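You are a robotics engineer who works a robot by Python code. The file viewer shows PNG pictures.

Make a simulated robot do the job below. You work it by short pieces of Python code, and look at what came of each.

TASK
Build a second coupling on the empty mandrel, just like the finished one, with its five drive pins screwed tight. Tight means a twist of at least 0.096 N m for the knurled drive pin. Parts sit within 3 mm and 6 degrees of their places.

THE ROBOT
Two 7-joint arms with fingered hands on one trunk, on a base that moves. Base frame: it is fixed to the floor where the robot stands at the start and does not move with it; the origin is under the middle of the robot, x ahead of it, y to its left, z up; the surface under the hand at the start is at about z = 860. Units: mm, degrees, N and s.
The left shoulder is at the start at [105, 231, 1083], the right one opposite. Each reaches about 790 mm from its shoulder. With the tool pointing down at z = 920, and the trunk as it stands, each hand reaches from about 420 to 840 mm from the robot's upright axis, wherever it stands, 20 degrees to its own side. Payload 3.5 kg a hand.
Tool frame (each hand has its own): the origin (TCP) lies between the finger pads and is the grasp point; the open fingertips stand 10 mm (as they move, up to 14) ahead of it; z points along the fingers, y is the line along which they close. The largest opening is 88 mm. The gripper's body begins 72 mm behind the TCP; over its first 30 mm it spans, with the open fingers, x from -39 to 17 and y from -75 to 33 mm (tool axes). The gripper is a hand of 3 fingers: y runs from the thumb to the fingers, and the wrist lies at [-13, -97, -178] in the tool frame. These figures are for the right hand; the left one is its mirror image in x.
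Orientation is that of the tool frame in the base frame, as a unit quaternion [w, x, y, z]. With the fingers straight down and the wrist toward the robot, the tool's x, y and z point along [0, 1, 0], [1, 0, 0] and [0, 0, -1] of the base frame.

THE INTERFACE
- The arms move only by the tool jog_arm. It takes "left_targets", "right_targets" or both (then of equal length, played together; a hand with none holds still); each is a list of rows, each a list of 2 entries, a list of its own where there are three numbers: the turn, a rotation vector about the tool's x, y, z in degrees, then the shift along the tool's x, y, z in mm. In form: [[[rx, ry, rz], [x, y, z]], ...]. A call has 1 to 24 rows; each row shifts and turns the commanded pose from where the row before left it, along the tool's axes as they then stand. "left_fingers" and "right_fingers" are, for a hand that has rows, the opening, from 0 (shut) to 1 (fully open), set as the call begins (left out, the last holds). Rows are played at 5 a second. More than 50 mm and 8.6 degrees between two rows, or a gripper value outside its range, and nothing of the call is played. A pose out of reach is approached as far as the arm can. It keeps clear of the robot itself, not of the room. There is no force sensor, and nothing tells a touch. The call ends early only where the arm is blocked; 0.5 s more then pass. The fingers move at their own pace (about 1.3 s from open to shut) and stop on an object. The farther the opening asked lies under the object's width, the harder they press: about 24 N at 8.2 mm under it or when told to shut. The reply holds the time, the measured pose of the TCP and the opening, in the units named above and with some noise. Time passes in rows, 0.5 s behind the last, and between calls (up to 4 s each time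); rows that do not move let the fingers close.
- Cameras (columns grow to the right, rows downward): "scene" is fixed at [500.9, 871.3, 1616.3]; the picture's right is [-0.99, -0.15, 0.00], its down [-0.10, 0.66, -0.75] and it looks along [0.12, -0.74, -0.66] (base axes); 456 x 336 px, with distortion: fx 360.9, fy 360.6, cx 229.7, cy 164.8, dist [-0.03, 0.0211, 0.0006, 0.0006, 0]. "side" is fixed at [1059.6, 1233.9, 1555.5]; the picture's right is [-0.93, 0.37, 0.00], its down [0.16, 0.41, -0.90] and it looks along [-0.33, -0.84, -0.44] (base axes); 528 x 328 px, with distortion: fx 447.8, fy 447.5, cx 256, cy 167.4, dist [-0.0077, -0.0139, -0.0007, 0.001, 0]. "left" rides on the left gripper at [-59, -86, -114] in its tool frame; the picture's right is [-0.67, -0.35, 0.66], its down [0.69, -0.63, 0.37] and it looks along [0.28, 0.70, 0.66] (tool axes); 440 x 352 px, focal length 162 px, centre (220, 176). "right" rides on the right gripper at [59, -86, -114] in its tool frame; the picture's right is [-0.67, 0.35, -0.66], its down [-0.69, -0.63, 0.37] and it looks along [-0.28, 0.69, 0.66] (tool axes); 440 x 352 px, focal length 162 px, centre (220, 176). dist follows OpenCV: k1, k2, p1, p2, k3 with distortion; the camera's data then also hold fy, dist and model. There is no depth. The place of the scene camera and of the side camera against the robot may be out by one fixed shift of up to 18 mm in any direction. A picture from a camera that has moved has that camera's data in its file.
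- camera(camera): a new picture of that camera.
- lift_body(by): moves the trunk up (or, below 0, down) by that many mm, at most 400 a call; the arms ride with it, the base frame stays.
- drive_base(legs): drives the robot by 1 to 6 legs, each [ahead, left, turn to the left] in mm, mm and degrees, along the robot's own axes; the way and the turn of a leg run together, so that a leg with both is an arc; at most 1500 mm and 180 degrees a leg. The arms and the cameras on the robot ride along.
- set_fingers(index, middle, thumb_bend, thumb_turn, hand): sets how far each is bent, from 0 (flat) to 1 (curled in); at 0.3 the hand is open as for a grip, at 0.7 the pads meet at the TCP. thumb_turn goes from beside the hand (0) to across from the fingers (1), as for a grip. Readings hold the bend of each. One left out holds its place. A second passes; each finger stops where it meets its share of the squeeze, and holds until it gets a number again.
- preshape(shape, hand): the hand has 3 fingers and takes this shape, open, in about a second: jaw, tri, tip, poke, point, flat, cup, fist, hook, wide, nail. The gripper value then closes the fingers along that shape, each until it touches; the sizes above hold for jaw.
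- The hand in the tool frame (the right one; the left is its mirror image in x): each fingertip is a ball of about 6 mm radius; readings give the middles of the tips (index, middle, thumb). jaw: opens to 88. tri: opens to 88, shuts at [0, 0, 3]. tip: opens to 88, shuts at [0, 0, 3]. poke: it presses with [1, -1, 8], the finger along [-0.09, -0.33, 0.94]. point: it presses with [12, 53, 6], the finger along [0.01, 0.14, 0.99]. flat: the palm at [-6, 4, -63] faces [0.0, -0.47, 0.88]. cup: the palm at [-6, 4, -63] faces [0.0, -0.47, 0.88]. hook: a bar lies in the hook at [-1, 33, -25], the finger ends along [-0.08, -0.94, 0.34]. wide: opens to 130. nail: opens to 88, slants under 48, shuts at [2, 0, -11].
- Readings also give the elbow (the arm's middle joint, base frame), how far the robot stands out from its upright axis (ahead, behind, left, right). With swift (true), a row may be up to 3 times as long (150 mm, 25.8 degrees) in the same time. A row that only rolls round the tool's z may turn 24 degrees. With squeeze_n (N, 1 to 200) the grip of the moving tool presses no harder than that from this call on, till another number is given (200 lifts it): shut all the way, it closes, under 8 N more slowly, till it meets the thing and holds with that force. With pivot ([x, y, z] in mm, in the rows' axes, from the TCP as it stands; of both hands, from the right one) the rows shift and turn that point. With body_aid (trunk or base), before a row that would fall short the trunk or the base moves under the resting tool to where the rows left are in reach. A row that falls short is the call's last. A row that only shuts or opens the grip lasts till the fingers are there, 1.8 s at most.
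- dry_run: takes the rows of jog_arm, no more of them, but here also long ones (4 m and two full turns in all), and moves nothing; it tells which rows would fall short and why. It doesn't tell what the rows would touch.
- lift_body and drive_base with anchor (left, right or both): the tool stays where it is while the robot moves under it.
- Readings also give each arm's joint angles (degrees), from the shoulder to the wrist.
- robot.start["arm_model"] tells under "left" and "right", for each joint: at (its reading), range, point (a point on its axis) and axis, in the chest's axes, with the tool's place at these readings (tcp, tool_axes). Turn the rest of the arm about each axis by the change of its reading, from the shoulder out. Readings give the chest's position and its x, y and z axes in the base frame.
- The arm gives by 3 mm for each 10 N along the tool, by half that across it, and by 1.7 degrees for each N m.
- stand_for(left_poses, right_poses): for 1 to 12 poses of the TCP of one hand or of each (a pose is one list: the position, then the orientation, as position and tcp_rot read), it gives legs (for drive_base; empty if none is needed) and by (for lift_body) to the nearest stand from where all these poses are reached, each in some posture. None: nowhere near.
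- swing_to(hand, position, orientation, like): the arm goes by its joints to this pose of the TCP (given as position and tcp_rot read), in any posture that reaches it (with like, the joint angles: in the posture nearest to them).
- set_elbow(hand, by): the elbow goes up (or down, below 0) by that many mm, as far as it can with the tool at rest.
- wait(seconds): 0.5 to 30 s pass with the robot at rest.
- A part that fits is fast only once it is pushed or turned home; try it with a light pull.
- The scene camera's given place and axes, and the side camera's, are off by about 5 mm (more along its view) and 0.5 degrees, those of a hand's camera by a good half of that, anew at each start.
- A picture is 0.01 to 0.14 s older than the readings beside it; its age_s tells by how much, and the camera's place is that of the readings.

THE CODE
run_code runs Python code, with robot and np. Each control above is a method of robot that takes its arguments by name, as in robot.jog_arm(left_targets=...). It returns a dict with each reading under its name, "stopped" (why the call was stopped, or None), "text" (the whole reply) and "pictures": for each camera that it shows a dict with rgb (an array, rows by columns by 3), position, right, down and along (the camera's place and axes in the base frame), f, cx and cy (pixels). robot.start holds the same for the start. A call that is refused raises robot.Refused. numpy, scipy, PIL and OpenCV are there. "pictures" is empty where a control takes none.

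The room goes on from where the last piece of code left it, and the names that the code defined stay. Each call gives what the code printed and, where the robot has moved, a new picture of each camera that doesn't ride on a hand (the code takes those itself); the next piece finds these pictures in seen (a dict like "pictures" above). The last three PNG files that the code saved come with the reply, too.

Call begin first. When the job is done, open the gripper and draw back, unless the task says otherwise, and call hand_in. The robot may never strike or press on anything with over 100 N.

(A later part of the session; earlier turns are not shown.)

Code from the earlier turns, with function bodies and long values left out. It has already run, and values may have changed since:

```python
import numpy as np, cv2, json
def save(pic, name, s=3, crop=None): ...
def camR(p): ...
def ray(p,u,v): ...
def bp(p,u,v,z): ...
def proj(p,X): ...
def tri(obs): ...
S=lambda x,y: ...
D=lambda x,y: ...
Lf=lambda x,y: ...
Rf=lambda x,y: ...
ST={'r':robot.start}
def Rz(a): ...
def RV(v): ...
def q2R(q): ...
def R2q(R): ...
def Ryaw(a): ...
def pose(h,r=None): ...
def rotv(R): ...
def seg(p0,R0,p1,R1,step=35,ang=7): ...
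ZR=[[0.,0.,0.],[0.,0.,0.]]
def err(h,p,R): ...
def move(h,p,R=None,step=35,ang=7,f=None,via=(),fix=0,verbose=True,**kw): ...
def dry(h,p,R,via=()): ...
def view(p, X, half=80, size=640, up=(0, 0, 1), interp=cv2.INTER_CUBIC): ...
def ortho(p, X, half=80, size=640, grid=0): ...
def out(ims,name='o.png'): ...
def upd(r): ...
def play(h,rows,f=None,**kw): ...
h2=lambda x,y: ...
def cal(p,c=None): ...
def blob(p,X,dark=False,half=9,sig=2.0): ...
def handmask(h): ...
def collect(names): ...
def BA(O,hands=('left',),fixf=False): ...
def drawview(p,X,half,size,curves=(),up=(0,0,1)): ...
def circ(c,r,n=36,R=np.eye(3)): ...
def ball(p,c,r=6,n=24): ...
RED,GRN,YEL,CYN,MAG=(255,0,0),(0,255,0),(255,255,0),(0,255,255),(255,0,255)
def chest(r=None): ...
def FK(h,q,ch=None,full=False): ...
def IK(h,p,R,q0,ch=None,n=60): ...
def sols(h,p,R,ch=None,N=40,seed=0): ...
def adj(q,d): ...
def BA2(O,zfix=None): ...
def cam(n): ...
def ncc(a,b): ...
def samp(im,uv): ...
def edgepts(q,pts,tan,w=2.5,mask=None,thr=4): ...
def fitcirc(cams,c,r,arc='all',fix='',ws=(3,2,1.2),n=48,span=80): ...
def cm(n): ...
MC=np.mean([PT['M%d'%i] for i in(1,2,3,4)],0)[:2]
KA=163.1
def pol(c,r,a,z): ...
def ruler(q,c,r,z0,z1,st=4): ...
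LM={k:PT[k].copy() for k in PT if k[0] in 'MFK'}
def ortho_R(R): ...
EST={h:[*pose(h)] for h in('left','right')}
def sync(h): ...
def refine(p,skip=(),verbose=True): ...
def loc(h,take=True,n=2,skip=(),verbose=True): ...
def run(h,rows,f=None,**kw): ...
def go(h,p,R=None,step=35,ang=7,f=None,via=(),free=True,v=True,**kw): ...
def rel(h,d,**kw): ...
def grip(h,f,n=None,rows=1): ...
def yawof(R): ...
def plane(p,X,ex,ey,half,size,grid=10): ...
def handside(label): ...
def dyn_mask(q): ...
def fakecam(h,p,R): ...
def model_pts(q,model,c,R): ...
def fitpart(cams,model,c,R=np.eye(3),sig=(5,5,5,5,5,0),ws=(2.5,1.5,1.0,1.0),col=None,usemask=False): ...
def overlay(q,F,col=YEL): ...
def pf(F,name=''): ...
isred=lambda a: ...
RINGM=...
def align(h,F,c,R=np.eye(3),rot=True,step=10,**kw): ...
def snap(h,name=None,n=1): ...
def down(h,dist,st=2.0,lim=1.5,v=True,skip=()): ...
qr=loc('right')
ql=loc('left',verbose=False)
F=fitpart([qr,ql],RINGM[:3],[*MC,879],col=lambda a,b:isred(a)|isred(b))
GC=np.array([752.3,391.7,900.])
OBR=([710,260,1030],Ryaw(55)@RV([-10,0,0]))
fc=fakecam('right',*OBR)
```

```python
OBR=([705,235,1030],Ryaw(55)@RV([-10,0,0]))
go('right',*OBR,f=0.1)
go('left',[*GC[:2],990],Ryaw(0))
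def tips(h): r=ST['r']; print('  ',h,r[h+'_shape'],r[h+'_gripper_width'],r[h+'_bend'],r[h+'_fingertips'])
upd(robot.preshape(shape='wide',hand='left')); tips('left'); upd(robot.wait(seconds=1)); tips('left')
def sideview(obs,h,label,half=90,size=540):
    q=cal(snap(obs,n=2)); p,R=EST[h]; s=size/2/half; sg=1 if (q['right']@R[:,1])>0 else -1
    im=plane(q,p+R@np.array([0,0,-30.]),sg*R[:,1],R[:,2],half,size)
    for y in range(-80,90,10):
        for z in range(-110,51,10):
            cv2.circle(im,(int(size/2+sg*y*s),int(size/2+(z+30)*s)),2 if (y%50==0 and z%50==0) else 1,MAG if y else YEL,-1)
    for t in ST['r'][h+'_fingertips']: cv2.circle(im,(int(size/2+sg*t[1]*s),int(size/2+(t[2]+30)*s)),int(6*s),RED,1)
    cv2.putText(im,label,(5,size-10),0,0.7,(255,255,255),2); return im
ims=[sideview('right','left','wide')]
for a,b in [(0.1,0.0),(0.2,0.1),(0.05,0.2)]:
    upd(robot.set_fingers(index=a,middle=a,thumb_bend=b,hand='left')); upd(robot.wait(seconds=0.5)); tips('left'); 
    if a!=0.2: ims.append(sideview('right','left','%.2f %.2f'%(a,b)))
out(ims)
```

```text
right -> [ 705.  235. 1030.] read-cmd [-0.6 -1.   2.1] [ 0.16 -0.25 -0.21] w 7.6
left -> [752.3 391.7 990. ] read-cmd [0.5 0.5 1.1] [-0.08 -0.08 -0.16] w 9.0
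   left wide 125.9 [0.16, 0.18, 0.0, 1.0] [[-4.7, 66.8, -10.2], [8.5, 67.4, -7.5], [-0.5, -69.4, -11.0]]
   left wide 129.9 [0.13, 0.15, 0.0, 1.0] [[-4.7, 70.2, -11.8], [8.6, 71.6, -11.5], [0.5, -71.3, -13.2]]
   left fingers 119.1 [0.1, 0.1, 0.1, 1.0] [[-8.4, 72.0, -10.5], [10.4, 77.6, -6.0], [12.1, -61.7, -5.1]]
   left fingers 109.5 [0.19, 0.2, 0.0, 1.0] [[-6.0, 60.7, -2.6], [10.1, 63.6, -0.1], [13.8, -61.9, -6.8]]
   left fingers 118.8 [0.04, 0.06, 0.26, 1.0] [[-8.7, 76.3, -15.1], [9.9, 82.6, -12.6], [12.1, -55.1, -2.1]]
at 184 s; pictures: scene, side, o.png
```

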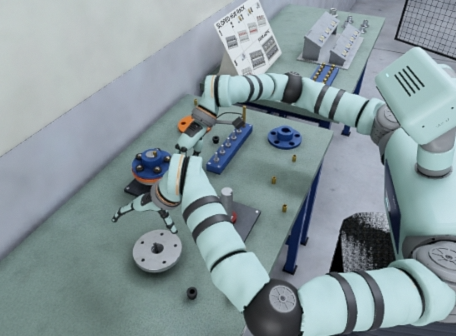

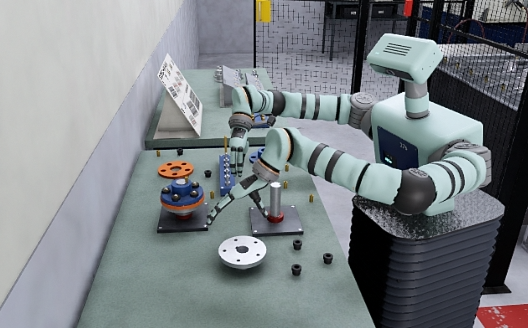

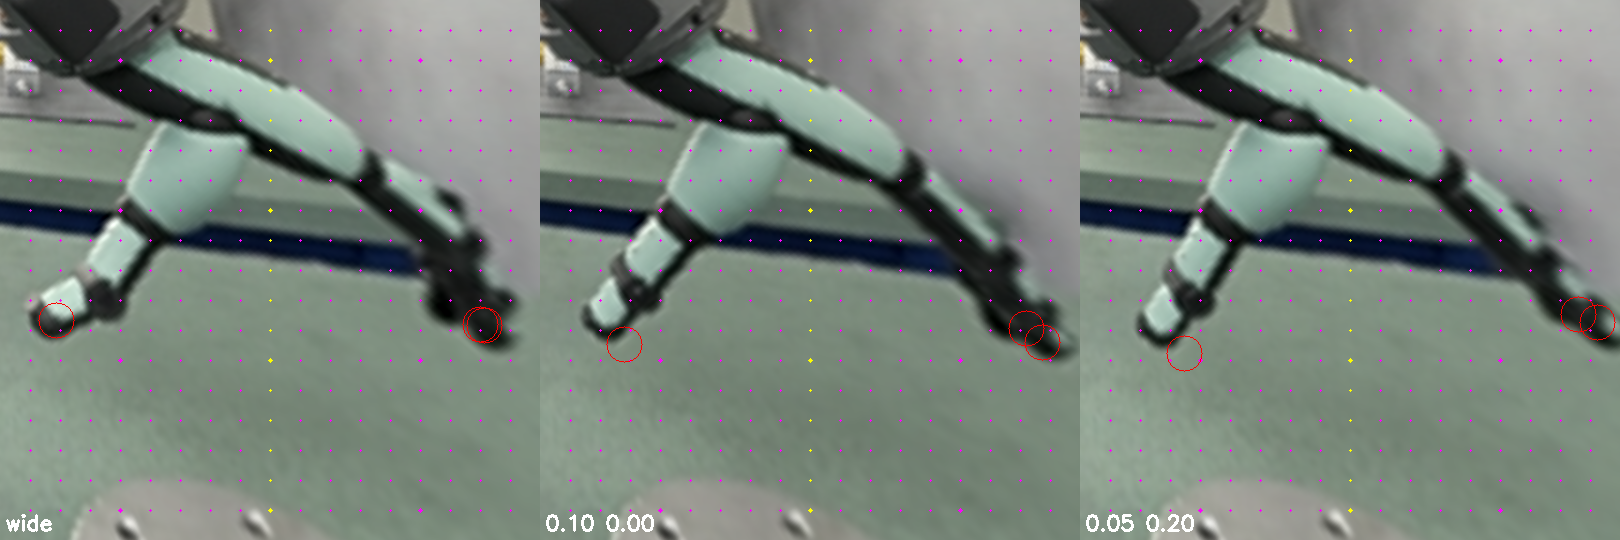

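```python
upd(robot.preshape(shape='wide',hand='left')); upd(robot.wait(seconds=1)); tips('left')
go('left',[GC[0],GC[1]-1,930],Ryaw(0)); ql=loc('left')
go('left',[GC[0],GC[1]-1,890.5],Ryaw(0),step=10); ql=loc('left',take=False)
ims=[sideview('right','left','open')]
grip('left',0.0,200,rows=1); grip('left',0.0,rows=3)
ims.append(sideview('right','left','shut')); ql=loc('left',take=False)
rel('left',[0,0,8],step=2); tips('left')
ims.append(sideview('right','left','lifted')); ql=loc('left',take=False)
out(ims)
```

```text
left wide 129.2 [0.13, 0.15, 0.0, 1.0] [[-5.2, 70.4, -12.5], [9.8, 70.7, -11.6], [0.3, -71.2, -12.9]]
left -> [752.3 390.7 930. ] read-cmd [ 1.3 -1.1  0.1] [-0.08  0.08 -0.32] w 129.2
  loc left M1 F1 d [-0.09  0.32  0.93] res 0.05 sd [0.15 0.14 0.38] tcp [752.83 389.9  931.04] -EST [ 0.07 -0.41  1.01]
left -> [752.3 390.7 890.5] read-cmd [-0.3 -0.3  0.1] [-0.08  0.08  0.16] w 129.2
  loc left M1 F1 d [0.47 0.57 0.55] res 0.08 sd [0.11 0.12 0.33] tcp [752.47 391.29 889.9 ] -EST [ 0.17  0.59 -0.6 ]
  grip left 116.2 [[-5.0, 61.3, -6.4], [10.1, 61.8, -4.2], [-1.3, -63.1, -6.7]]
  grip left 115.5 [[-5.0, 61.3, -6.4], [10.1, 61.8, -4.2], [-0.7, -62.9, -6.5]]
  loc left F1 d [-0.63 -0.49 -0.22] res 0.02 sd [0.54 0.45 0.53] tcp [753.47 391.05 891.35] -EST [1.17 0.35 0.85]
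left -> [752.3 390.7 898.5] read-cmd [0.1 0.6 7.3] [-0.08  0.57  0.16] w 101.3
   left wide 101.3 [0.32, 0.29, 0.35, 0.99] [[-5.3, 51.3, -0.4], [8.6, 52.5, 0.3], [-0.3, -47.2, 1.3]]
  loc left M1 F1 d [-0.02  1.14  0.24] res 0.06 sd [0.12 0.12 0.35] tcp [752.3  390.78 904.93] -EST [0.   0.08 6.43]
at 192 s; pictures: scene, side, o.png
```

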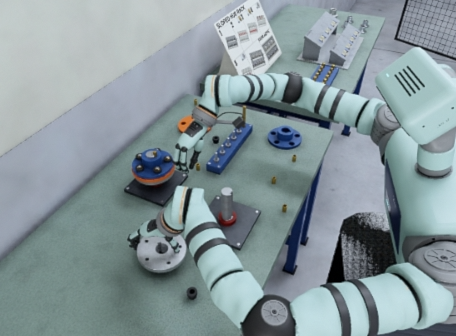

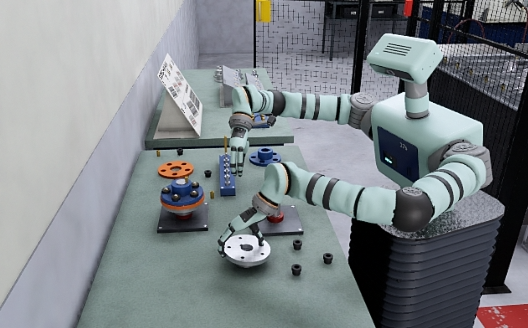

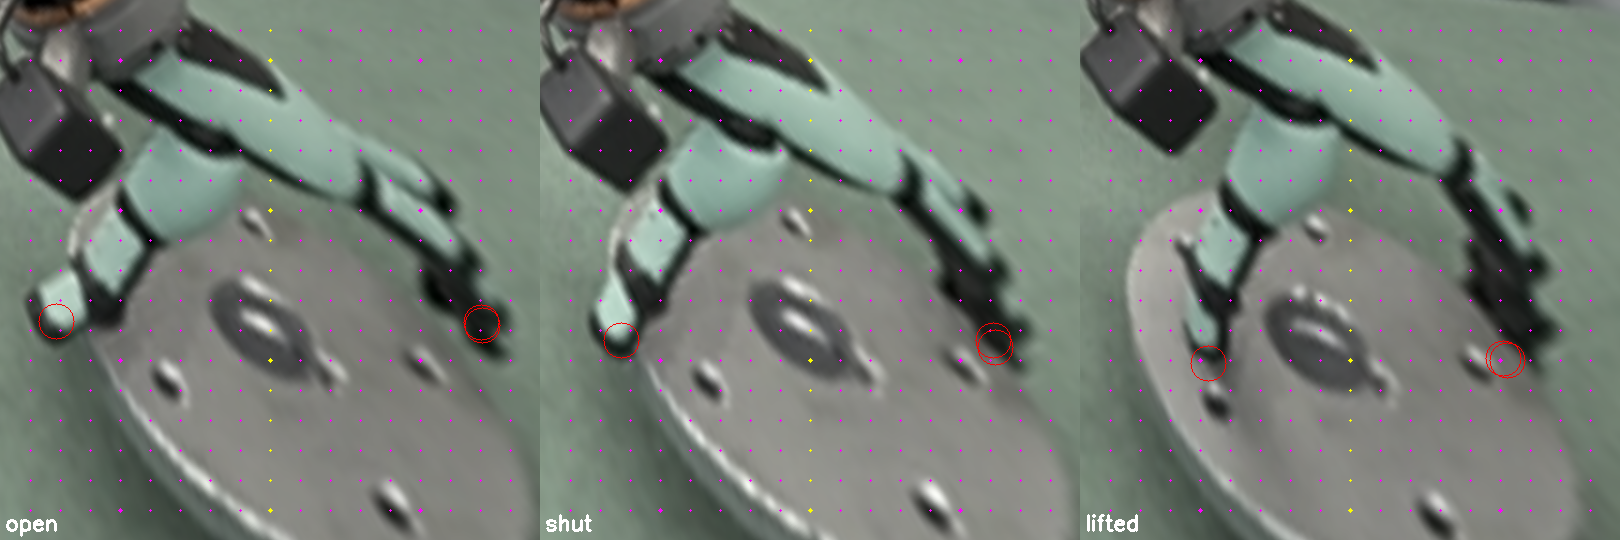

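```python
rel('left',[0,0,14],step=2,f=0.81,free=False); tips('left')
go('left',[GC[0],GC[1],960],step=15)
upd(robot.preshape(shape='jaw',hand='left'))
go('left',[700,440,1000],Ryaw(-5))
ql=loc('left'); qr=loc('right')
out([ortho(ql,[745,392,900],90,540,10),ortho(qr,[745,392,900],90,540,10)])
```

```text
left -> [752.3 390.7 912.5] read-cmd [ 0.3  0.9 -1.6] [-0.08  0.08 -0.  ] w 107.2
   left wide 107.2 [0.25, 0.25, 0.0, 1.0] [[-4.7, 58.0, -3.4], [9.4, 57.4, -2.2], [-0.3, -58.3, -4.5]]
left -> [752.3 391.7 960. ] read-cmd [0.  2.  0.4] [-0.08  0.08 -0.  ] w 107.2
left -> [ 700.  440. 1000.] read-cmd [0.9 1.7 0.5] [-0.25 -0.07  0.06] w 81.1
  loc left M1 F1 d [0.62 0.74 1.08] res 0.17 sd [0.32 0.33 0.59] tcp [ 700.03  441.62 1000.33] -EST [-0.28  1.03  0.15]
  loc right M1 M2 M4 d [ 0.24 -0.04  0.08] res 0.13 sd [0.23 0.24 0.33] tcp [ 705.13  235.54 1031.37] -EST [0.34 0.89 0.63]
at 197 s; pictures: scene, side, o.png
```

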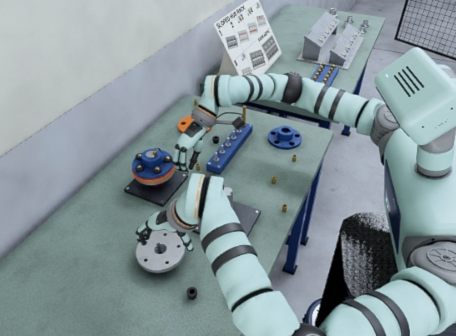

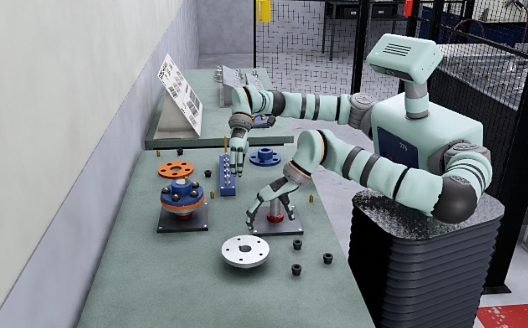

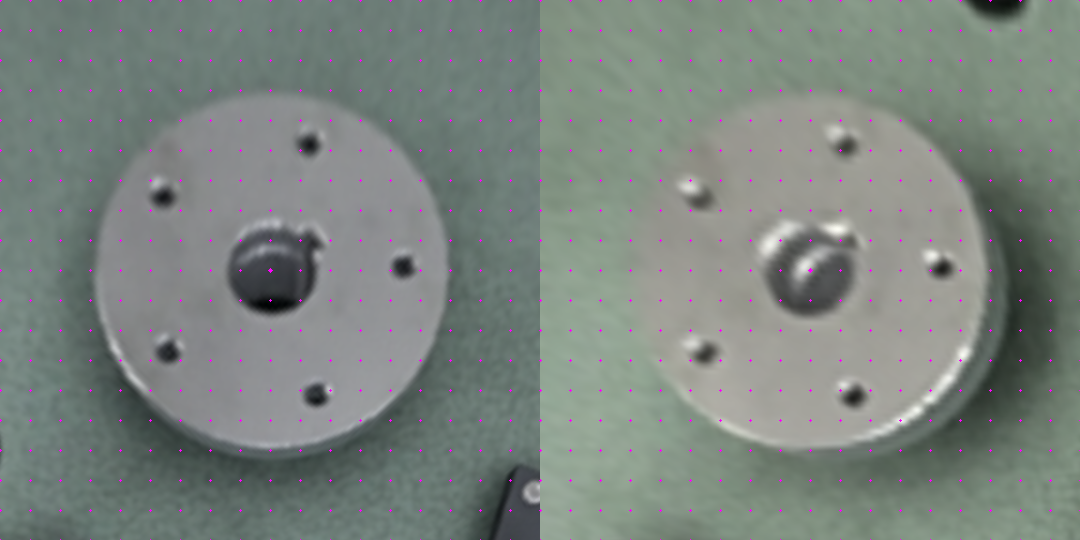

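```python
def Rside(beta,phi):
    b,f=np.radians(beta),np.radians(phi); z=np.array([np.cos(b)*np.cos(f),np.sin(b)*np.cos(f),-np.sin(f)]); y=np.array([-np.cos(b)*np.sin(f),-np.sin(b)*np.sin(f),-np.cos(f)])
    return np.array([np.cross(y,z),y,z]).T
for c,z in [((745,392),894),(MC,1030),(MC,920)]:
  for h,al,be in [('right',-90,90),('right',-110,70),('right',-90,55),('left',90,-90),('left',70,-110),('left',90,-55)]:
    S_=sols(h,pol(c,48,al,z),Rside(be,25),N=14)
    S_=[s for s in S_ if s[2][2]>960]
    print(np.array(c),z,h,al,be,[ (round(s[0]),np.round(s[1]).astype(int).tolist(),np.round(s[2]).astype(int).tolist()) for s in S_[:1]])
print(ST['r']['left_joint angles'],ST['r']['right_joint angles'])
```

```text
[745 392] 894 right -90 90 [(36, [99, 19, -66, 38, -102, 88, -81], [490, 69, 1056])]
[745 392] 894 right -110 70 [(52, [97, 29, -70, 65, -108, 75, -37], [491, 18, 1057])]
[745 392] 894 right -90 55 [(49, [99, 28, -72, 67, -115, 72, -16], [492, 24, 1061])]
[745 392] 894 left 90 -90 [(49, [82, 48, -47, 56, -115, 106, -100], [458, 640, 1026])]
[745 392] 894 left 70 -110 []
[745 392] 894 left 90 -55 [(47, [76, 57, -50, 83, -117, 84, -41], [427, 688, 1023])]
[603.09 252.51] 1030 right -90 90 [(44, [93, 61, -50, 100, -101, 101, -59], [435, -138, 1099])]
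[603.09 252.51] 1030 right -110 70 [(31, [80, 52, -30, 113, 131, -116, -137], [443, -125, 1037])]
[603.09 252.51] 1030 right -90 55 [(29, [83, 53, -34, 115, -133, 115, -18], [446, -122, 1047])]
[603.09 252.51] 1030 left 90 -90 [(45, [97, 57, -54, 99, -101, 97, -53], [451, 657, 1107])]
[603.09 252.51] 1030 left 70 -110 [(52, [98, 49, -54, 82, -103, 112, -87], [469, 620, 1101])]
[603.09 252.51] 1030 left 90 -55 [(31, [91, 52, -44, 113, -127, 106, -9], [458, 647, 1078])]
[603.09 252.51] 920 right -90 90 [(40, [76, 57, -47, 104, -112, 94, -58], [427, -144, 1021])]
[603.09 252.51] 920 right -110 70 [(26, [77, 61, -51, 118, -118, 86, -23], [417, -159, 1034])]
[603.09 252.51] 920 right -90 55 [(25, [73, 56, -46, 119, -133, 95, -9], [423, -145, 1009])]
[603.09 252.51] 920 left 90 -90 [(41, [81, 53, -52, 103, -111, 91, -52], [445, 663, 1029])]
[603.09 252.51] 920 left 70 -110 [(57, [93, 51, -68, 87, -93, 90, -83], [464, 635, 1075])]
[603.09 252.51] 920 left 90 -55 [(27, [74, 47, -45, 117, 102, -101, -126], [443, 651, 990])]
[100.3, 65.5, -64.9, 99.1, 98.4, -90.7, 80.8] [97.1, 49.6, -53.0, 85.0, 109.5, -72.7, 22.1]
at 197 s; pictures: none, as the robot has not moved
```

```python
def hubmodel(q,keyway=False):
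    m=[dict(t='c',z=0,r=58.9,arc='far',span=95,ds=3),dict(t='c',z=0,r=15.2,arc='near',span=80)]
    return m
def holes_angle(q,c,a0,R=np.eye(3),r=43.9,skip=()):
    # dark hole centres on the flange; returns the angle of the hole pattern
    out_=[]
    for k in range(5):
        if k in skip: continue
        X=pol(c,r,a0+36+72*k,c[2]); b=blob(q,X,dark=True,half=7)
        if b is None or b[1]<20: continue
        Y=bp(q,*b[0],c[2]); out_.append((k,Y))
    A=np.array([pol((0,0),r,36+72*k,0)[:2] for k,_ in out_]); B=np.array([Y[:2] for _,Y in out_])
    for it in range(2):
        a=A-A.mean(0);b=B-B.mean(0); th=np.arctan2((a[:,0]*b[:,1]-a[:,1]*b[:,0]).sum(),(a*b).sum())
        R2=Rz(np.degrees(th))[:2,:2]; t=B.mean(0)-R2@A.mean(0); e=np.linalg.norm(A@R2.T+t-B,axis=1)
        if e.max()>0.7 and len(e)>3: keep=e<e.max(); A,B=A[keep],B[keep]
    return round(np.degrees(th),2),t,e
F=fitpart([ql,qr],hubmodel,[745,392,900],sig=(5,5,0,0,0,0)); pf(F)
print(holes_angle(ql,F['c'],-52.5),holes_angle(qr,F['c'],-52.5))
GC=F['c'].copy(); GA=holes_angle(ql,F['c'],-52.5)[0]
go('right',[600,20,1130],Ryaw(15),via=[([680,180,1100],Ryaw(45))])
upd(robot.preshape(shape='tri',hand='left'))
Y0=50
go('left',pol(GC,37,Y0,990),Ryaw(Y0),f=56/88)
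go('left',pol(GC,37,Y0,925),Ryaw(Y0)); ql=loc('left'); tips('left'); print(ST['r']['left_elbow'],ST['r']['left_joint angles'])
path=[(pol(GC,37,a,896),Ryaw(a)) for a in np.linspace(Y0,Y0-144.5,6)]
print(dry('left',*path[-1],via=path[:-1]).split('\n')[0])
out(drawview(ql,GC,75,600,[overlay(ql,F)]))
```

```text
c [744.91 391.42 900.  ] rot [0. 0. 0.] n [86, 62] res 0.17
(np.float64(-52.23), array([744.36, 391.33]), array([0.08, 0.25, 0.17, 0.22, 0.12])) (np.float64(-52.17), array([743.71, 391.89]), array([0.22, 0.34, 0.1 , 0.2 , 0.18]))
right -> [ 600.   20. 1130.] read-cmd [ 0.6  0.2 -0.1] [ 0.16  0.02 -0.05] w 8.1
left -> [768.7  419.77 990.  ] read-cmd [ 0.4  -0.27 -2.7 ] [0.29 0.14 0.12] w 56.5
left -> [768.7  419.77 925.  ] read-cmd [-0.3  -0.27  0.5 ] [0.29 0.14 0.12] w 56.5
  loc left no landmarks; tcp [768.83 419.2  925.04] -EST [ 0.24 -0.47 -0.14]
   left tri 56.5 [0.45, 0.45, 0.44, 0.99] [[-7.8, 33.8, 3.6], [7.2, 34.5, 3.2], [-0.4, -35.1, 3.2]]
[486.1, 551.5, 1124.2] [108.3, 38.6, -84.8, 66.0, 102.4, -112.5, 137.3]
every row is in reach
at 207 s; pictures: scene, side, o.png
```

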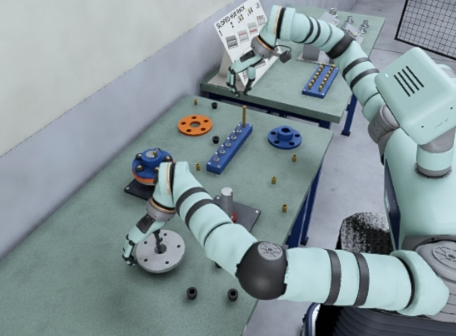

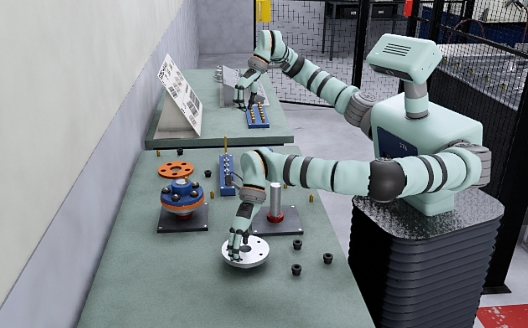

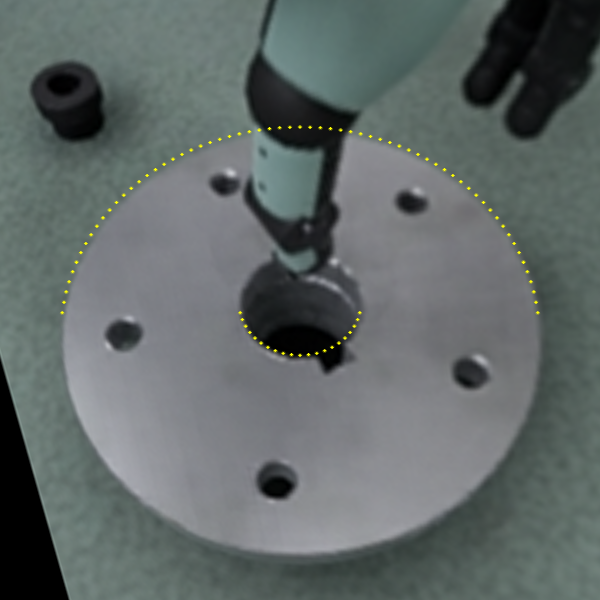

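```python
go('left',pol(GC,37,Y0,897),Ryaw(Y0),step=8)
grip('left',0.0,18,rows=1); grip('left',0.0,rows=2)
dA=(KA-360)-GA
path=[(pol(GC,37,a,897.5),Ryaw(a)) for a in np.linspace(Y0,Y0+dA,40)[1:]]
r=go('left',*path[-1],via=path[:-1],free=False); tips('left'); print(r['left_elbow'],r['left_joint angles'])
grip('left',58/88,rows=3)
rel('left',[0,0,40],step=10)
go('left',[760,440,1010],Ryaw(-50))
ql=loc('left')
F=fitpart([ql],hubmodel,GC,sig=(5,5,0,0,0,0),ws=(5,3,2,1)); pf(F); print(holes_angle(ql,F['c'],KA))
out([ortho(ql,F['c'],80,540,10)])
```

```text
left -> [768.7  419.77 897.  ] read-cmd [ 0.8  -0.17 -0.6 ] [-0.22  0.08  0.12] w 56.5
  grip left 36.8 [[-6.7, 24.2, 4.1], [6.5, 24.1, 3.2], [0.1, -25.4, 2.0]]
  grip left 34.5 [[-7.8, 24.5, 2.5], [7.7, 23.7, 3.5], [-0.3, -24.5, 2.4]]
left -> [741.9  354.54 897.5 ] read-cmd [ 1.1  -0.74  0.4 ] [-0.46 -0.1  -0.03] w 33.6
   left tri 33.6 [0.54, 0.54, 0.55, 1.0] [[-8.8, 22.5, 3.2], [7.1, 22.5, 3.2], [-1.7, -26.2, 1.6]]
[486.3, 544.4, 1048.0] [92.7, 31.7, -49.7, 40.2, 135.9, -101.8, -38.1]
  grip left 59.6 [[-8.2, 35.1, 3.2], [7.3, 34.9, 3.8], [-0.3, -35.7, 3.4]]
left -> [741.9  354.54 937.5 ] read-cmd [ 0.4  -1.34  2.5 ] [-0.24 -0.22 -0.14] w 59.6
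left -> [ 760.  440. 1010.] read-cmd [-0.9  1.   0.3] [-0.35 -0.37 -0.38] w 59.3
  loc left M1 M2 F2 K1 K2 d [-0.17 -0.16 -0.19] res 0.13 sd [0.3  0.39 0.53] tcp [ 758.58  441.18 1010.09] -EST [-1.1   0.83 -0.01]
 c [742.88 392.83 900.  ] rot [0. 0. 0.] n [85] res 0.14
(np.float64(164.11), array([742.42, 393.  ]), array([0.22, 0.16, 0.1 , 0.17, 0.21]))
at 224 s; pictures: scene, side, o.png
```

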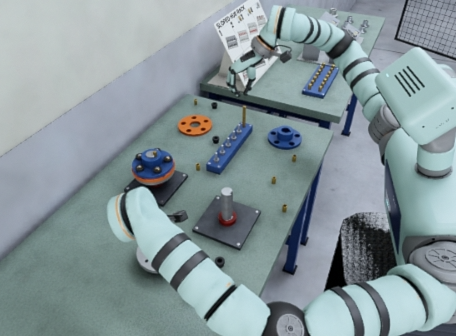

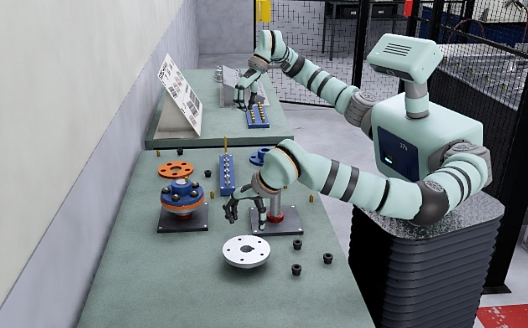

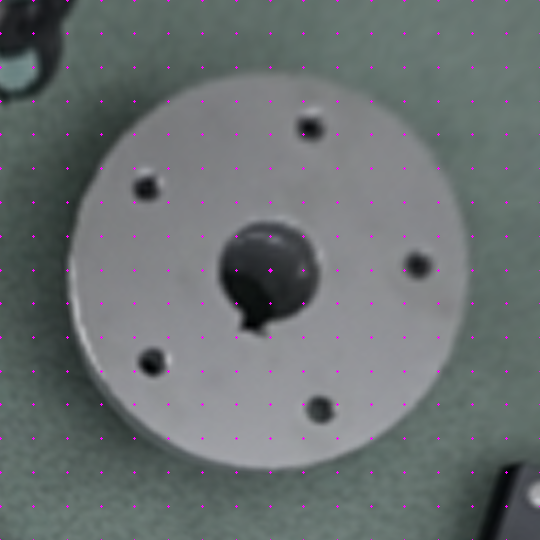

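```python
GC=np.array([742.6,392.9,900.]); GA=164.1
go('left',[620,560,1200],Ryaw(-30),via=[([720,470,1100],Ryaw(-45))],f=0.45)
go('right',[600,0,1200],Ryaw(10),f=0.45)
PHI=22
for h,pp,be in [('right',[620,40,1200],80),('left',[620,520,1200],-85)]:
    q,e=IK(h,pp,Rside(be,PHI),[105,55,-55,95,-103,100,-50]); print(q,e)
    try:
        r=upd(robot.swing_to(hand=h,position=pp,orientation=R2q(Rside(be,PHI)),like=[float(a) for a in q])); sync(h)
        print(r[h+'_joint angles'],r[h+'_position'],r[h+'_elbow'])
    except robot.Refused as e: print('refused',e)
```

```text
left -> [ 620.  560. 1200.] read-cmd [-0.3  0.4  0.1] [0.14 0.21 0.  ] w 39.2
right -> [ 600.    0. 1200.] read-cmd [-1.7 -0.2  0.8] [-0.07 -0.09  0.07] w 37.4
[112.28  77.71 -57.47  76.35 -97.79 126.18 -84.97] 0.00253019670417352
[115.1, 78.8, -59.2, 76.8, -96.6, 126.3, -84.4] [619.9, 39.7, 1199.1] [362.9, -181.6, 1193.8]
[ 115.38   78.18  -61.34   70.34 -100.36  133.52  -98.68] 0.03405334568640243
[115.4, 79.0, -61.6, 71.2, -99.4, 133.3, -98.4] [619.6, 521.4, 1200.8] [365.8, 720.3, 1197.8]
at 238 s; pictures: scene, side
```

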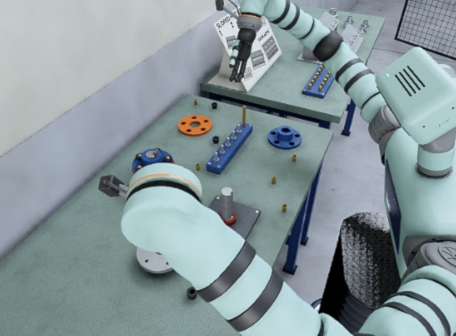

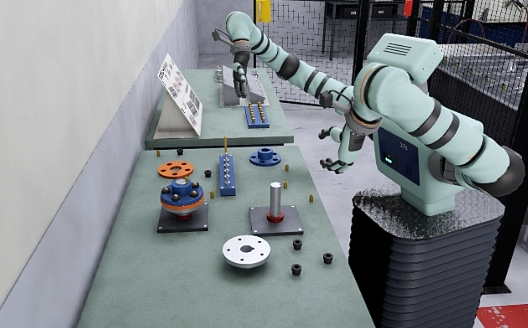

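```python
AL={'right':-102,'left':78}; BE={'right':80,'left':-88}
RS={h:Rside(BE[h],PHI) for h in AL}
for h in AL:
    print(h,dry(h,pol(GC,49,AL[h],895),RS[h],via=[(pol(GC,82,AL[h],1080),RS[h]),(pol(GC,82,AL[h],895),RS[h])]).split('\n')[0])
for h in AL:
    r=go(h,pol(GC,82,AL[h],960),RS[h],via=[(pol(GC,82,AL[h],1080),RS[h])],f=24/88); print(r[h+'_elbow'],r[h+'_joint angles']); tips(h)
ql=loc('left'); qr=loc('right')
out([cv2.resize(q['rgb'],None,fx=1.6,fy=1.6,interpolation=cv2.INTER_CUBIC) for q in (ql,qr)])
```

```text
right every row is in reach
left every row is in reach
right -> [725.55 312.69 960.  ] read-cmd [-1.25  0.41  1.2 ] [-0.18 -0.06  0.26] w 24.4
[485.8, -16.3, 1070.3] [96.5, 34.5, -58.8, 66.9, -108.1, 87.5, -55.4]
   right tri 24.4 [0.59, 0.59, 0.59, 1.0] [[6.9, 18.0, 3.9], [-7.0, 17.8, 4.3], [0.0, -18.4, 1.5]]
left -> [759.65 473.11 960.  ] read-cmd [ 2.45 -1.21 -1.6 ] [ 0.18 -0.24  0.1 ] w 23.3
[455.8, 642.9, 1088.8] [94.0, 53.5, -62.9, 48.0, -97.6, 105.2, -105.5]
   left tri 23.3 [0.59, 0.59, 0.6, 1.0] [[-7.2, 16.9, 2.8], [7.2, 17.1, 3.1], [-0.3, -18.2, 2.5]]
  loc left M2 M3 M4 F1 F2 d [1.17 1.75 0.19] res 0.25 sd [0.47 0.43 0.43] tcp [762.93 473.47 960.38] -EST [2.42 0.79 0.94]
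  loc right M2 F1 d [0.27 2.09 0.41] res 0.19 sd [0.23 0.18 0.37] tcp [724.49 314.19 960.73] -EST [-0.62  1.35  0.31]
at 245 s; pictures: scene, side, o.png
```

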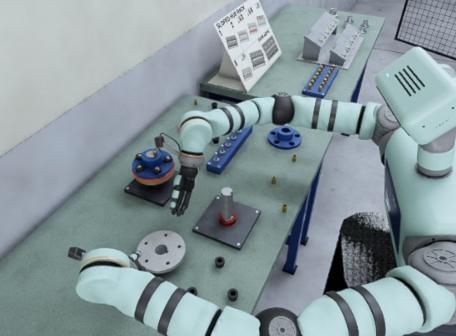

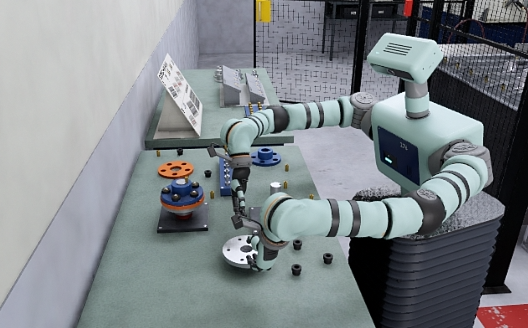

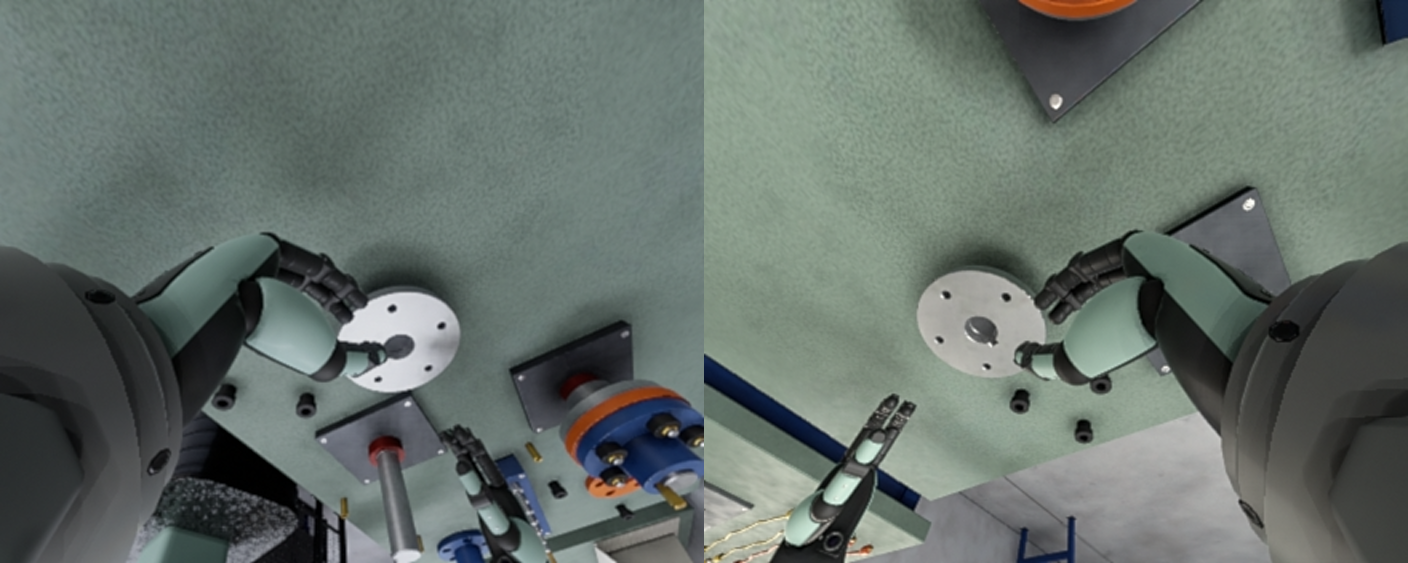

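```python
def run2(rows,f=None,**kw):
    n=len(rows['left']); r=None
    for i in range(0,n,24):
        a={h+'_targets':rows[h][i:i+24] for h in rows}
        if f is not None and i==0:
            for h in rows: a[h+'_fingers']=float(f)
        r=upd(robot.jog_arm(**a,**kw))
        if r.get('stopped') or r['short']:
            sync('left');sync('right'); raise RuntimeError('fell short')
        for h in rows:
            p,R=EST[h]
            for w,t in rows[h][i:i+24]: p=p+R@np.array(t); R=R@RV(w)
            EST[h]=[p,ortho_R(R)]
    return r
def rows_from(h,poses):
    p0,R0=EST[h]; rows=[]
    for p,R in poses:
        rows.append([[float(a) for a in rotv(R0.T@R)],[float(a) for a in R0.T@(p-p0)]]); p0,R0=p,R
    return rows
def ease(n): 
    t=np.arange(1,n+1)/n; return t if n<6 else 0.5*t+0.5*(1-np.cos(np.pi*t))/2
def go2(T,step=10,f=None,v=True,**kw):
    n=max(1,int(np.ceil(max(np.linalg.norm(np.array(T[h][0])-EST[h][0]) for h in T)/step)))
    rows={}
    for h in T:
        p0,R0=EST[h]; w=rotv(R0.T@T[h][1]); rows[h]=rows_from(h,[(p0+(np.array(T[h][0])-p0)*t,R0@RV(w*t)) for t in ease(n)])
    r=run2(rows,f,**kw)
    if v:
        for h in T: print(h,'->',EST[h][0],'read-cmd',pose(h)[0]-EST[h][0],rotv(pose(h)[1]@EST[h][1].T),'w',r[h+'_gripper_width'])
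    return r
def rigid2(d,w=(0,0,0),about=(0,0,0),**kw):
    dR=RV(w); a=np.array(about,float)
    return go2({h:(a+dR@(EST[h][0]-a)+np.array(d,float),dR@EST[h][1]) for h in('left','right')},**kw)
go2({h:(pol(GC,80,AL[h],910),RS[h]) for h in AL},step=15)
ql=loc('left'); qr=loc('right')
go2({h:(pol(GC,78,AL[h],895),RS[h]) for h in AL},step=5)
ql=loc('left'); qr=loc('right')
F=fitpart([ql,qr],hubmodel,GC,sig=(5,5,1,0,0,0)); pf(F)
def tipballs(q,h,qh): return [(ball(q,qh['tcp']+qh['R']@np.array(t)),RED) for t in ST['r'][h+'_fingertips']]
out([drawview(ql,pol(GC,62,AL['left'],895),50,500,tipballs(ql,'left',ql)+[overlay(ql,F)]),drawview(qr,pol(GC,62,AL['right'],895),50,500,tipballs(qr,'right',qr)+[overlay(qr,F)])])
```

```text
right -> [725.97 314.65 910.  ] read-cmd [ 0.33 -1.75  0.  ] [-0.18 -0.06  0.26] w 24.4
left -> [759.23 471.15 910.  ] read-cmd [1.17 0.05 0.4 ] [ 0.02 -0.24  0.1 ] w 23.3
  loc left M1 M2 M3 M4 F1 F2 d [-0.78  2.7   0.69] res 0.22 sd [0.42 0.38 0.37] tcp [759.93 471.64 910.38] -EST [0.69 0.49 0.38]
  loc right M4 d [-0.41  1.06  1.18] res 0.08 sd [0.62 0.42 0.51] tcp [727.16 314.11 910.81] -EST [ 1.19 -0.54  0.81]
right -> [726.38 316.6  895.  ] read-cmd [-0.38 -1.3   0.6 ] [-0.18 -0.06  0.26] w 24.4
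left -> [758.82 469.2  895.  ] read-cmd [-0.32 -1.2   0.3 ] [0.01 0.27 0.03] w 23.3
  loc left M1 M2 M3 M4 F1 F2 d [0.4  1.99 0.27] res 0.15 sd [0.4  0.36 0.35] tcp [758.35 469.6  895.7 ] -EST [-0.47  0.41  0.7 ]
  loc right M4 d [0.27 2.57 1.34] res 0.16 sd [0.63 0.42 0.48] tcp [727.17 315.93 894.7 ] -EST [ 0.79 -0.67 -0.3 ]
 c [742.85 393.17 900.72] rot [0. 0. 0.] n [86, 56] res 0.18
at 247 s; pictures: scene, side, o.png
```

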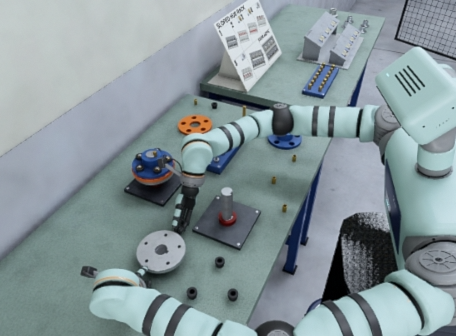

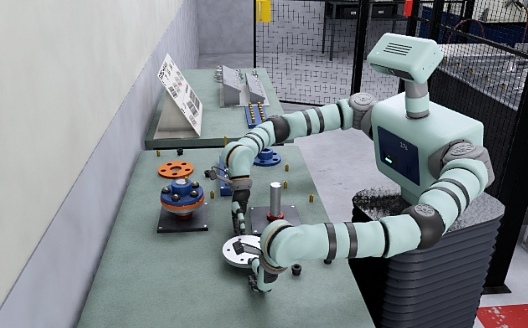

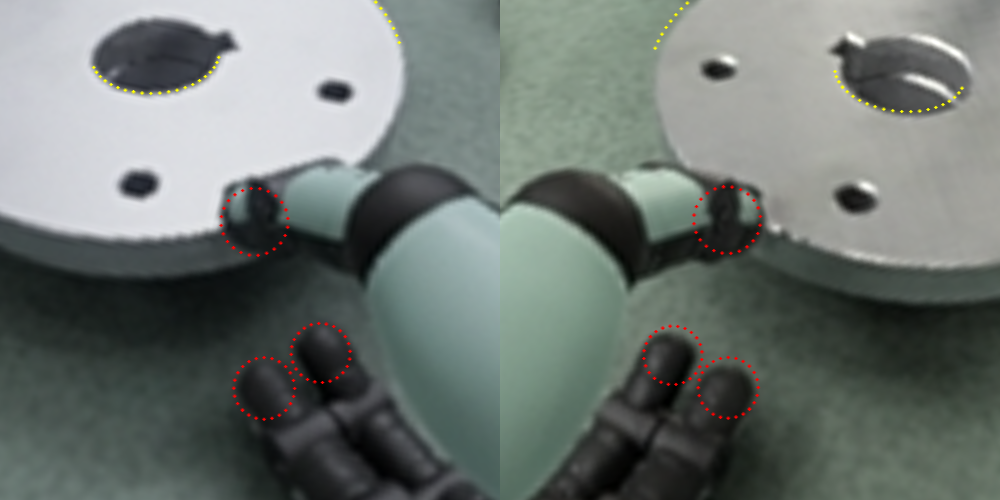

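```python
go2({h:(pol(GC,47,AL[h],894.6),RS[h]) for h in AL},step=5)
ql=loc('left',take=False); qr=loc('right',take=False)
F=fitpart([ql,qr],hubmodel,GC,sig=(5,5,1,0,0,0)); pf(F)
run2({h:[ZR] for h in AL},f=0.0,squeeze_n=20); run2({h:[ZR]*2 for h in AL},f=0.0); tips('left'); tips('right')
ql=loc('left',take=False); qr=loc('right',take=False)
F=fitpart([ql,qr],hubmodel,GC,sig=(5,5,3,3,3,0)); pf(F)
rigid2([0,0,12],step=2); tips('left'); tips('right')
ql=loc('left',take=False); qr=loc('right',take=False)
F=fitpart([ql,qr],hubmodel,GC+[0,0,11],sig=(5,5,3,3,3,0),ws=(4,2.5,1.5,1)); pf(F)
out([drawview(q,F['c'],80,550,[overlay(q,F)]) for q in (ql,qr)])
```

```text
right -> [732.83 346.93 894.6 ] read-cmd [-1.33 -0.13  0.  ] [-0.18 -0.06  0.26] w 24.4
left -> [752.37 438.87 894.6 ] read-cmd [-2.37 -0.77 -0.8 ] [0.17 0.24 0.19] w 23.3
  loc left M1 M3 M4 F1 F2 K1 d [-0.06  1.22  0.65] res 0.35 sd [0.37 0.31 0.32] tcp [751.2  439.56 894.31] -EST [-1.17  0.69 -0.29]
  loc right no landmarks; tcp [729.82 345.55 894.64] -EST [-3.01 -1.38  0.04]
 c [742.01 391.76 899.78] rot [0. 0. 0.] n [86, 81] res 0.17
   left tri 6.0 [0.67, 0.68, 0.65, 1.0] [[-7.5, 8.1, 4.0], [9.1, 7.7, 2.8], [0.0, -11.9, 1.7]]
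   right tri 7.2 [0.67, 0.67, 0.66, 1.0] [[7.5, 9.1, 3.4], [-8.1, 8.9, 3.7], [1.0, -10.8, 2.3]]
  loc left M1 M3 M4 F1 F2 K1 d [ 0.91  1.8  -0.03] res 0.43 sd [0.38 0.34 0.32] tcp [751.96 438.49 894.44] -EST [-0.42 -0.38 -0.16]
  loc right no landmarks; tcp [732.42 345.84 894.17] -EST [-0.41 -1.09 -0.43]
 c [742.36 391.72 899.35] rot [ 0.26 -1.52  0.  ] n [47, 70] res 0.16
left -> [752.37 438.87 906.6 ] read-cmd [-1.57 -0.57 -1.5 ] [-0.3   0.04 -0.09] w 4.7
right -> [732.83 346.93 906.6 ] read-cmd [ 0.17 -0.93 -2.6 ] [-0.02 -0.07  0.26] w 6.6
   left tri 4.7 [0.66, 0.67, 0.65, 1.0] [[-9.8, 7.3, 3.8], [4.8, 8.4, 3.4], [-0.4, -11.3, 2.3]]
   right tri 6.6 [0.66, 0.65, 0.66, 1.0] [[7.4, 9.3, 3.1], [-6.7, 10.3, 3.7], [0.6, -9.4, 3.0]]
  loc left M2 M4 F1 F2 K1 d [-0.27  1.19  0.53] res 0.28 sd [0.44 0.51 0.41] tcp [753.47 436.91 904.51] -EST [ 1.1  -1.96 -2.09]
  loc right no landmarks; tcp [731.43 346.4  904.21] -EST [-1.4  -0.53 -2.39]
 c [744.82 391.1  909.43] rot [ 1.18 -1.49  0.  ] n [82, 79] res 0.22
at 253 s; pictures: scene, side, o.png
```

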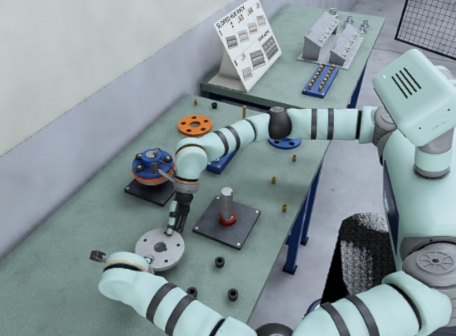

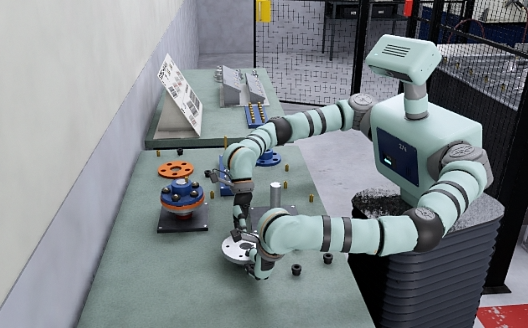

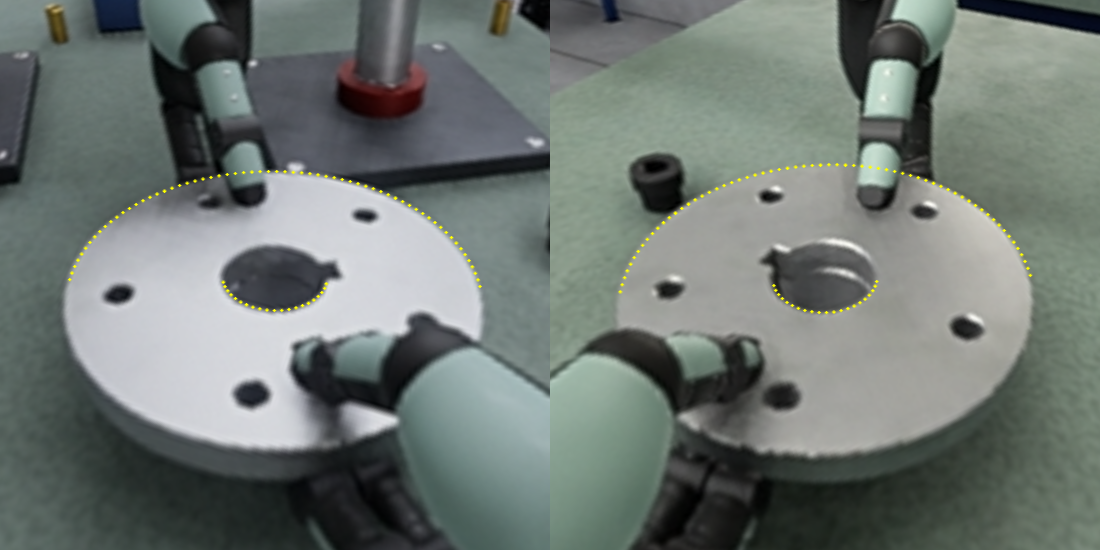

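```python
upd(robot.wait(seconds=2)); tips('left'); tips('right')
ql=loc('left',take=False); qr=loc('right',take=False)
F=fitpart([ql,qr],hubmodel,F['c'],F['R'],sig=(5,5,3,3,3,0)); pf(F)
print(ql['R'].T@(F['c']-ql['tcp']),qr['R'].T@(F['c']-qr['tcp']))
rigid2([0,0,60],step=8); tips('left'); tips('right')
ql=loc('left',take=False); qr=loc('right',take=False)
F=fitpart([ql,qr],hubmodel,F['c']+[0,0,60],F['R'],sig=(5,5,3,3,3,0),ws=(4,2.5,1.5,1)); pf(F)
print(ql['R'].T@(F['c']-ql['tcp']),qr['R'].T@(F['c']-qr['tcp']))
out([drawview(q,F['c'],80,450,[overlay(q,F)]) for q in (ql,qr)])
```

```text
left tri 4.8 [0.66, 0.67, 0.65, 1.0] [[-9.8, 7.3, 3.8], [6.4, 9.7, 2.1], [-0.4, -11.3, 2.3]]
   right tri 7.1 [0.66, 0.66, 0.66, 1.0] [[7.4, 9.3, 3.1], [-7.7, 10.4, 4.3], [0.6, -9.4, 3.0]]
  loc left M2 M3 M4 F1 F2 K1 d [-0.01  1.84  0.96] res 0.44 sd [0.42 0.46 0.39] tcp [753.6  437.54 904.93] -EST [ 1.23 -1.34 -1.67]
  loc right no landmarks; tcp [731.52 346.35 904.05] -EST [-1.31 -0.58 -2.55]
 c [744.14 391.07 909.32] rot [ 1.5  -0.31 -0.02] n [79, 82] res 0.19
[ 11.04 -21.24  41.17] [  4.81 -22.09  40.93]
left -> [752.37 438.87 966.6 ] read-cmd [-0.47 -1.17 -3.1 ] [-0.4  -0.09  0.13] w 4.5
right -> [732.83 346.93 966.6 ] read-cmd [-0.23  1.17 -0.8 ] [-0.02 -0.04  0.01] w 6.3
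   left tri 4.5 [0.66, 0.67, 0.65, 1.0] [[-9.8, 7.3, 3.8], [6.4, 9.7, 2.1], [-2.1, -11.8, 1.7]]
   right tri 6.3 [0.66, 0.66, 0.67, 1.0] [[7.4, 9.3, 3.1], [-5.4, 9.1, 4.5], [0.6, -10.1, 1.1]]
  loc left M3 M4 F1 F2 d [0.01 0.66 1.46] res 0.26 sd [0.46 0.4  0.41] tcp [753.88 438.42 965.26] -EST [ 1.51 -0.45 -1.34]
  loc right M2 F1 d [0.17 2.18 1.05] res 0.21 sd [0.26 0.2  0.41] tcp [733.35 349.25 965.72] -EST [ 0.53  2.32 -0.88]
 c [746.69 393.2  971.07] rot [ 0.51  1.11 -0.03] n [82, 81] res 0.18
[  8.72 -22.05  39.6 ] [  5.5  -21.99  40.3 ]
at 257 s; pictures: scene, side, o.png
```

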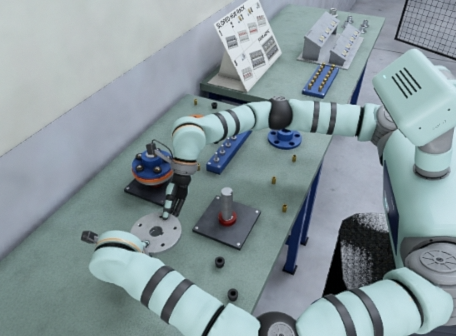

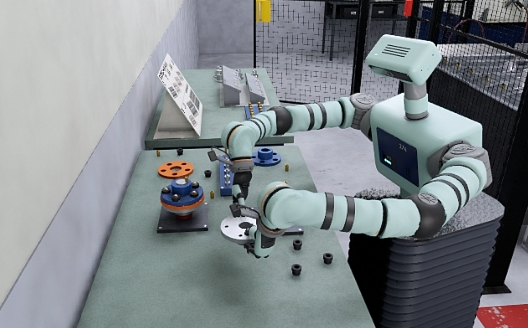

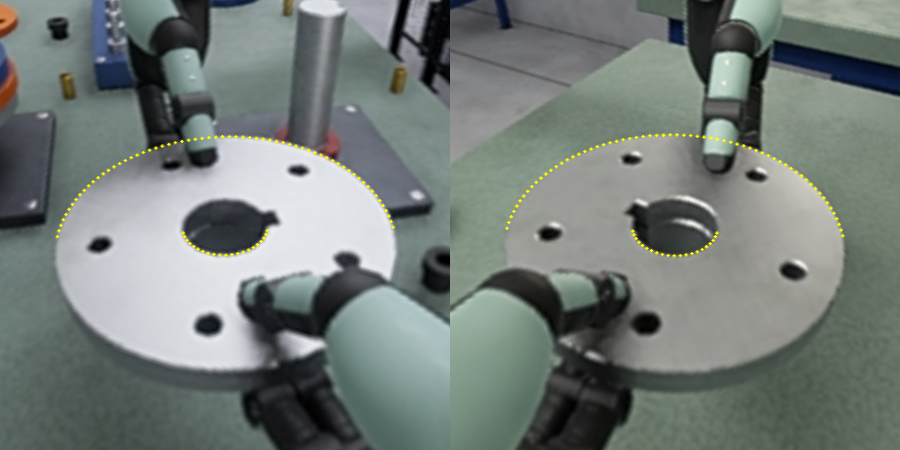

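```python
rigid2([0,0,74],step=8); tips('left'); tips('right')
c=F['c']+[0,0,74]
d=np.array([*MC,c[2]])-c
rigid2(d*0.5,step=8); tips('left'); tips('right')
rigid2(d*0.5,step=8); tips('left'); tips('right')
print(ST['r']['left_elbow'],ST['r']['right_elbow'])
ql=loc('left',take=False); qr=loc('right',take=False)
F=fitpart([ql,qr],hubmodel,c+d,F['R'],sig=(5,5,3,3,3,0),ws=(4,2.5,1.5,1)); pf(F)
print(ql['R'].T@(F['c']-ql['tcp']),qr['R'].T@(F['c']-qr['tcp']))
out([drawview(q,F['c']-[0,0,60],130,650,[overlay(q,F),(circ([*MC,982],14),RED),(list(LM.values()),GRN)]) for q in (ql,qr)])
```

```text
left -> [ 752.37  438.87 1040.6 ] read-cmd [ 0.73 -2.27 -2.4 ] [-0.3   0.07  0.16] w 4.4
right -> [ 732.83  346.93 1040.6 ] read-cmd [-0.53  1.07 -1.9 ] [-0.01 -0.01  0.17] w 6.3
   left tri 4.4 [0.66, 0.67, 0.65, 1.0] [[-9.1, 7.9, 4.4], [4.1, 7.6, 3.6], [-2.1, -11.8, 1.7]]
   right tri 6.3 [0.66, 0.67, 0.67, 1.0] [[7.4, 9.3, 3.1], [-5.4, 9.1, 4.5], [1.9, -9.4, 1.9]]
left -> [ 680.57  368.53 1040.6 ] read-cmd [-1.07 -1.73 -2.  ] [-0.3   0.07  0.16] w 4.1
right -> [ 661.03  276.58 1040.6 ] read-cmd [-1.03 -0.38 -0.2 ] [ 0.13 -0.18  0.19] w 7.0
   left tri 4.1 [0.66, 0.68, 0.65, 1.0] [[-11.4, 7.7, 4.8], [4.7, 8.0, 3.2], [-2.1, -11.8, 1.7]]
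   right tri 7.0 [0.66, 0.67, 0.67, 1.0] [[7.6, 10.4, 2.8], [-8.2, 9.3, 3.5], [-0.6, -10.0, 2.7]]
left -> [ 608.77  298.19 1040.6 ] read-cmd [-1.67 -1.69 -1.2 ] [-0.24  0.01  0.07] w 4.0
right -> [ 589.23  206.24 1040.6 ] read-cmd [-2.13  0.76 -1.1 ] [-0.24  0.3  -0.06] w 8.6
   left tri 4.0 [0.66, 0.68, 0.66, 1.0] [[-10.1, 8.4, 4.0], [4.7, 8.0, 3.2], [-2.2, -12.4, 2.9]]
   right tri 8.6 [0.66, 0.67, 0.66, 1.0] [[7.1, 10.4, 3.1], [-7.9, 10.0, 3.4], [-0.6, -10.0, 2.7]]
[446.8, 657.0, 1097.4] [424.1, -155.8, 1100.9]
  loc left M1 M2 F1 F2 K1 K2 d [0.28 1.3  0.69] res 0.07 sd [0.29 0.31 0.44] tcp [ 607.88  296.26 1039.32] -EST [-0.89 -1.93 -1.28]
  loc right M1 M2 F1 F2 K2 d [-0.38  1.76  0.31] res 0.17 sd [0.26 0.28 0.36] tcp [ 586.43  208.25 1039.7 ] -EST [-2.8   2.01 -0.9 ]
 c [ 599.74  251.35 1045.39] rot [ 1.97  2.55 -0.02] n [79, 64] res 0.17
[  9.71 -22.21  39.15] [  5.57 -22.2   39.28]
at 266 s; pictures: scene, side, o.png
```

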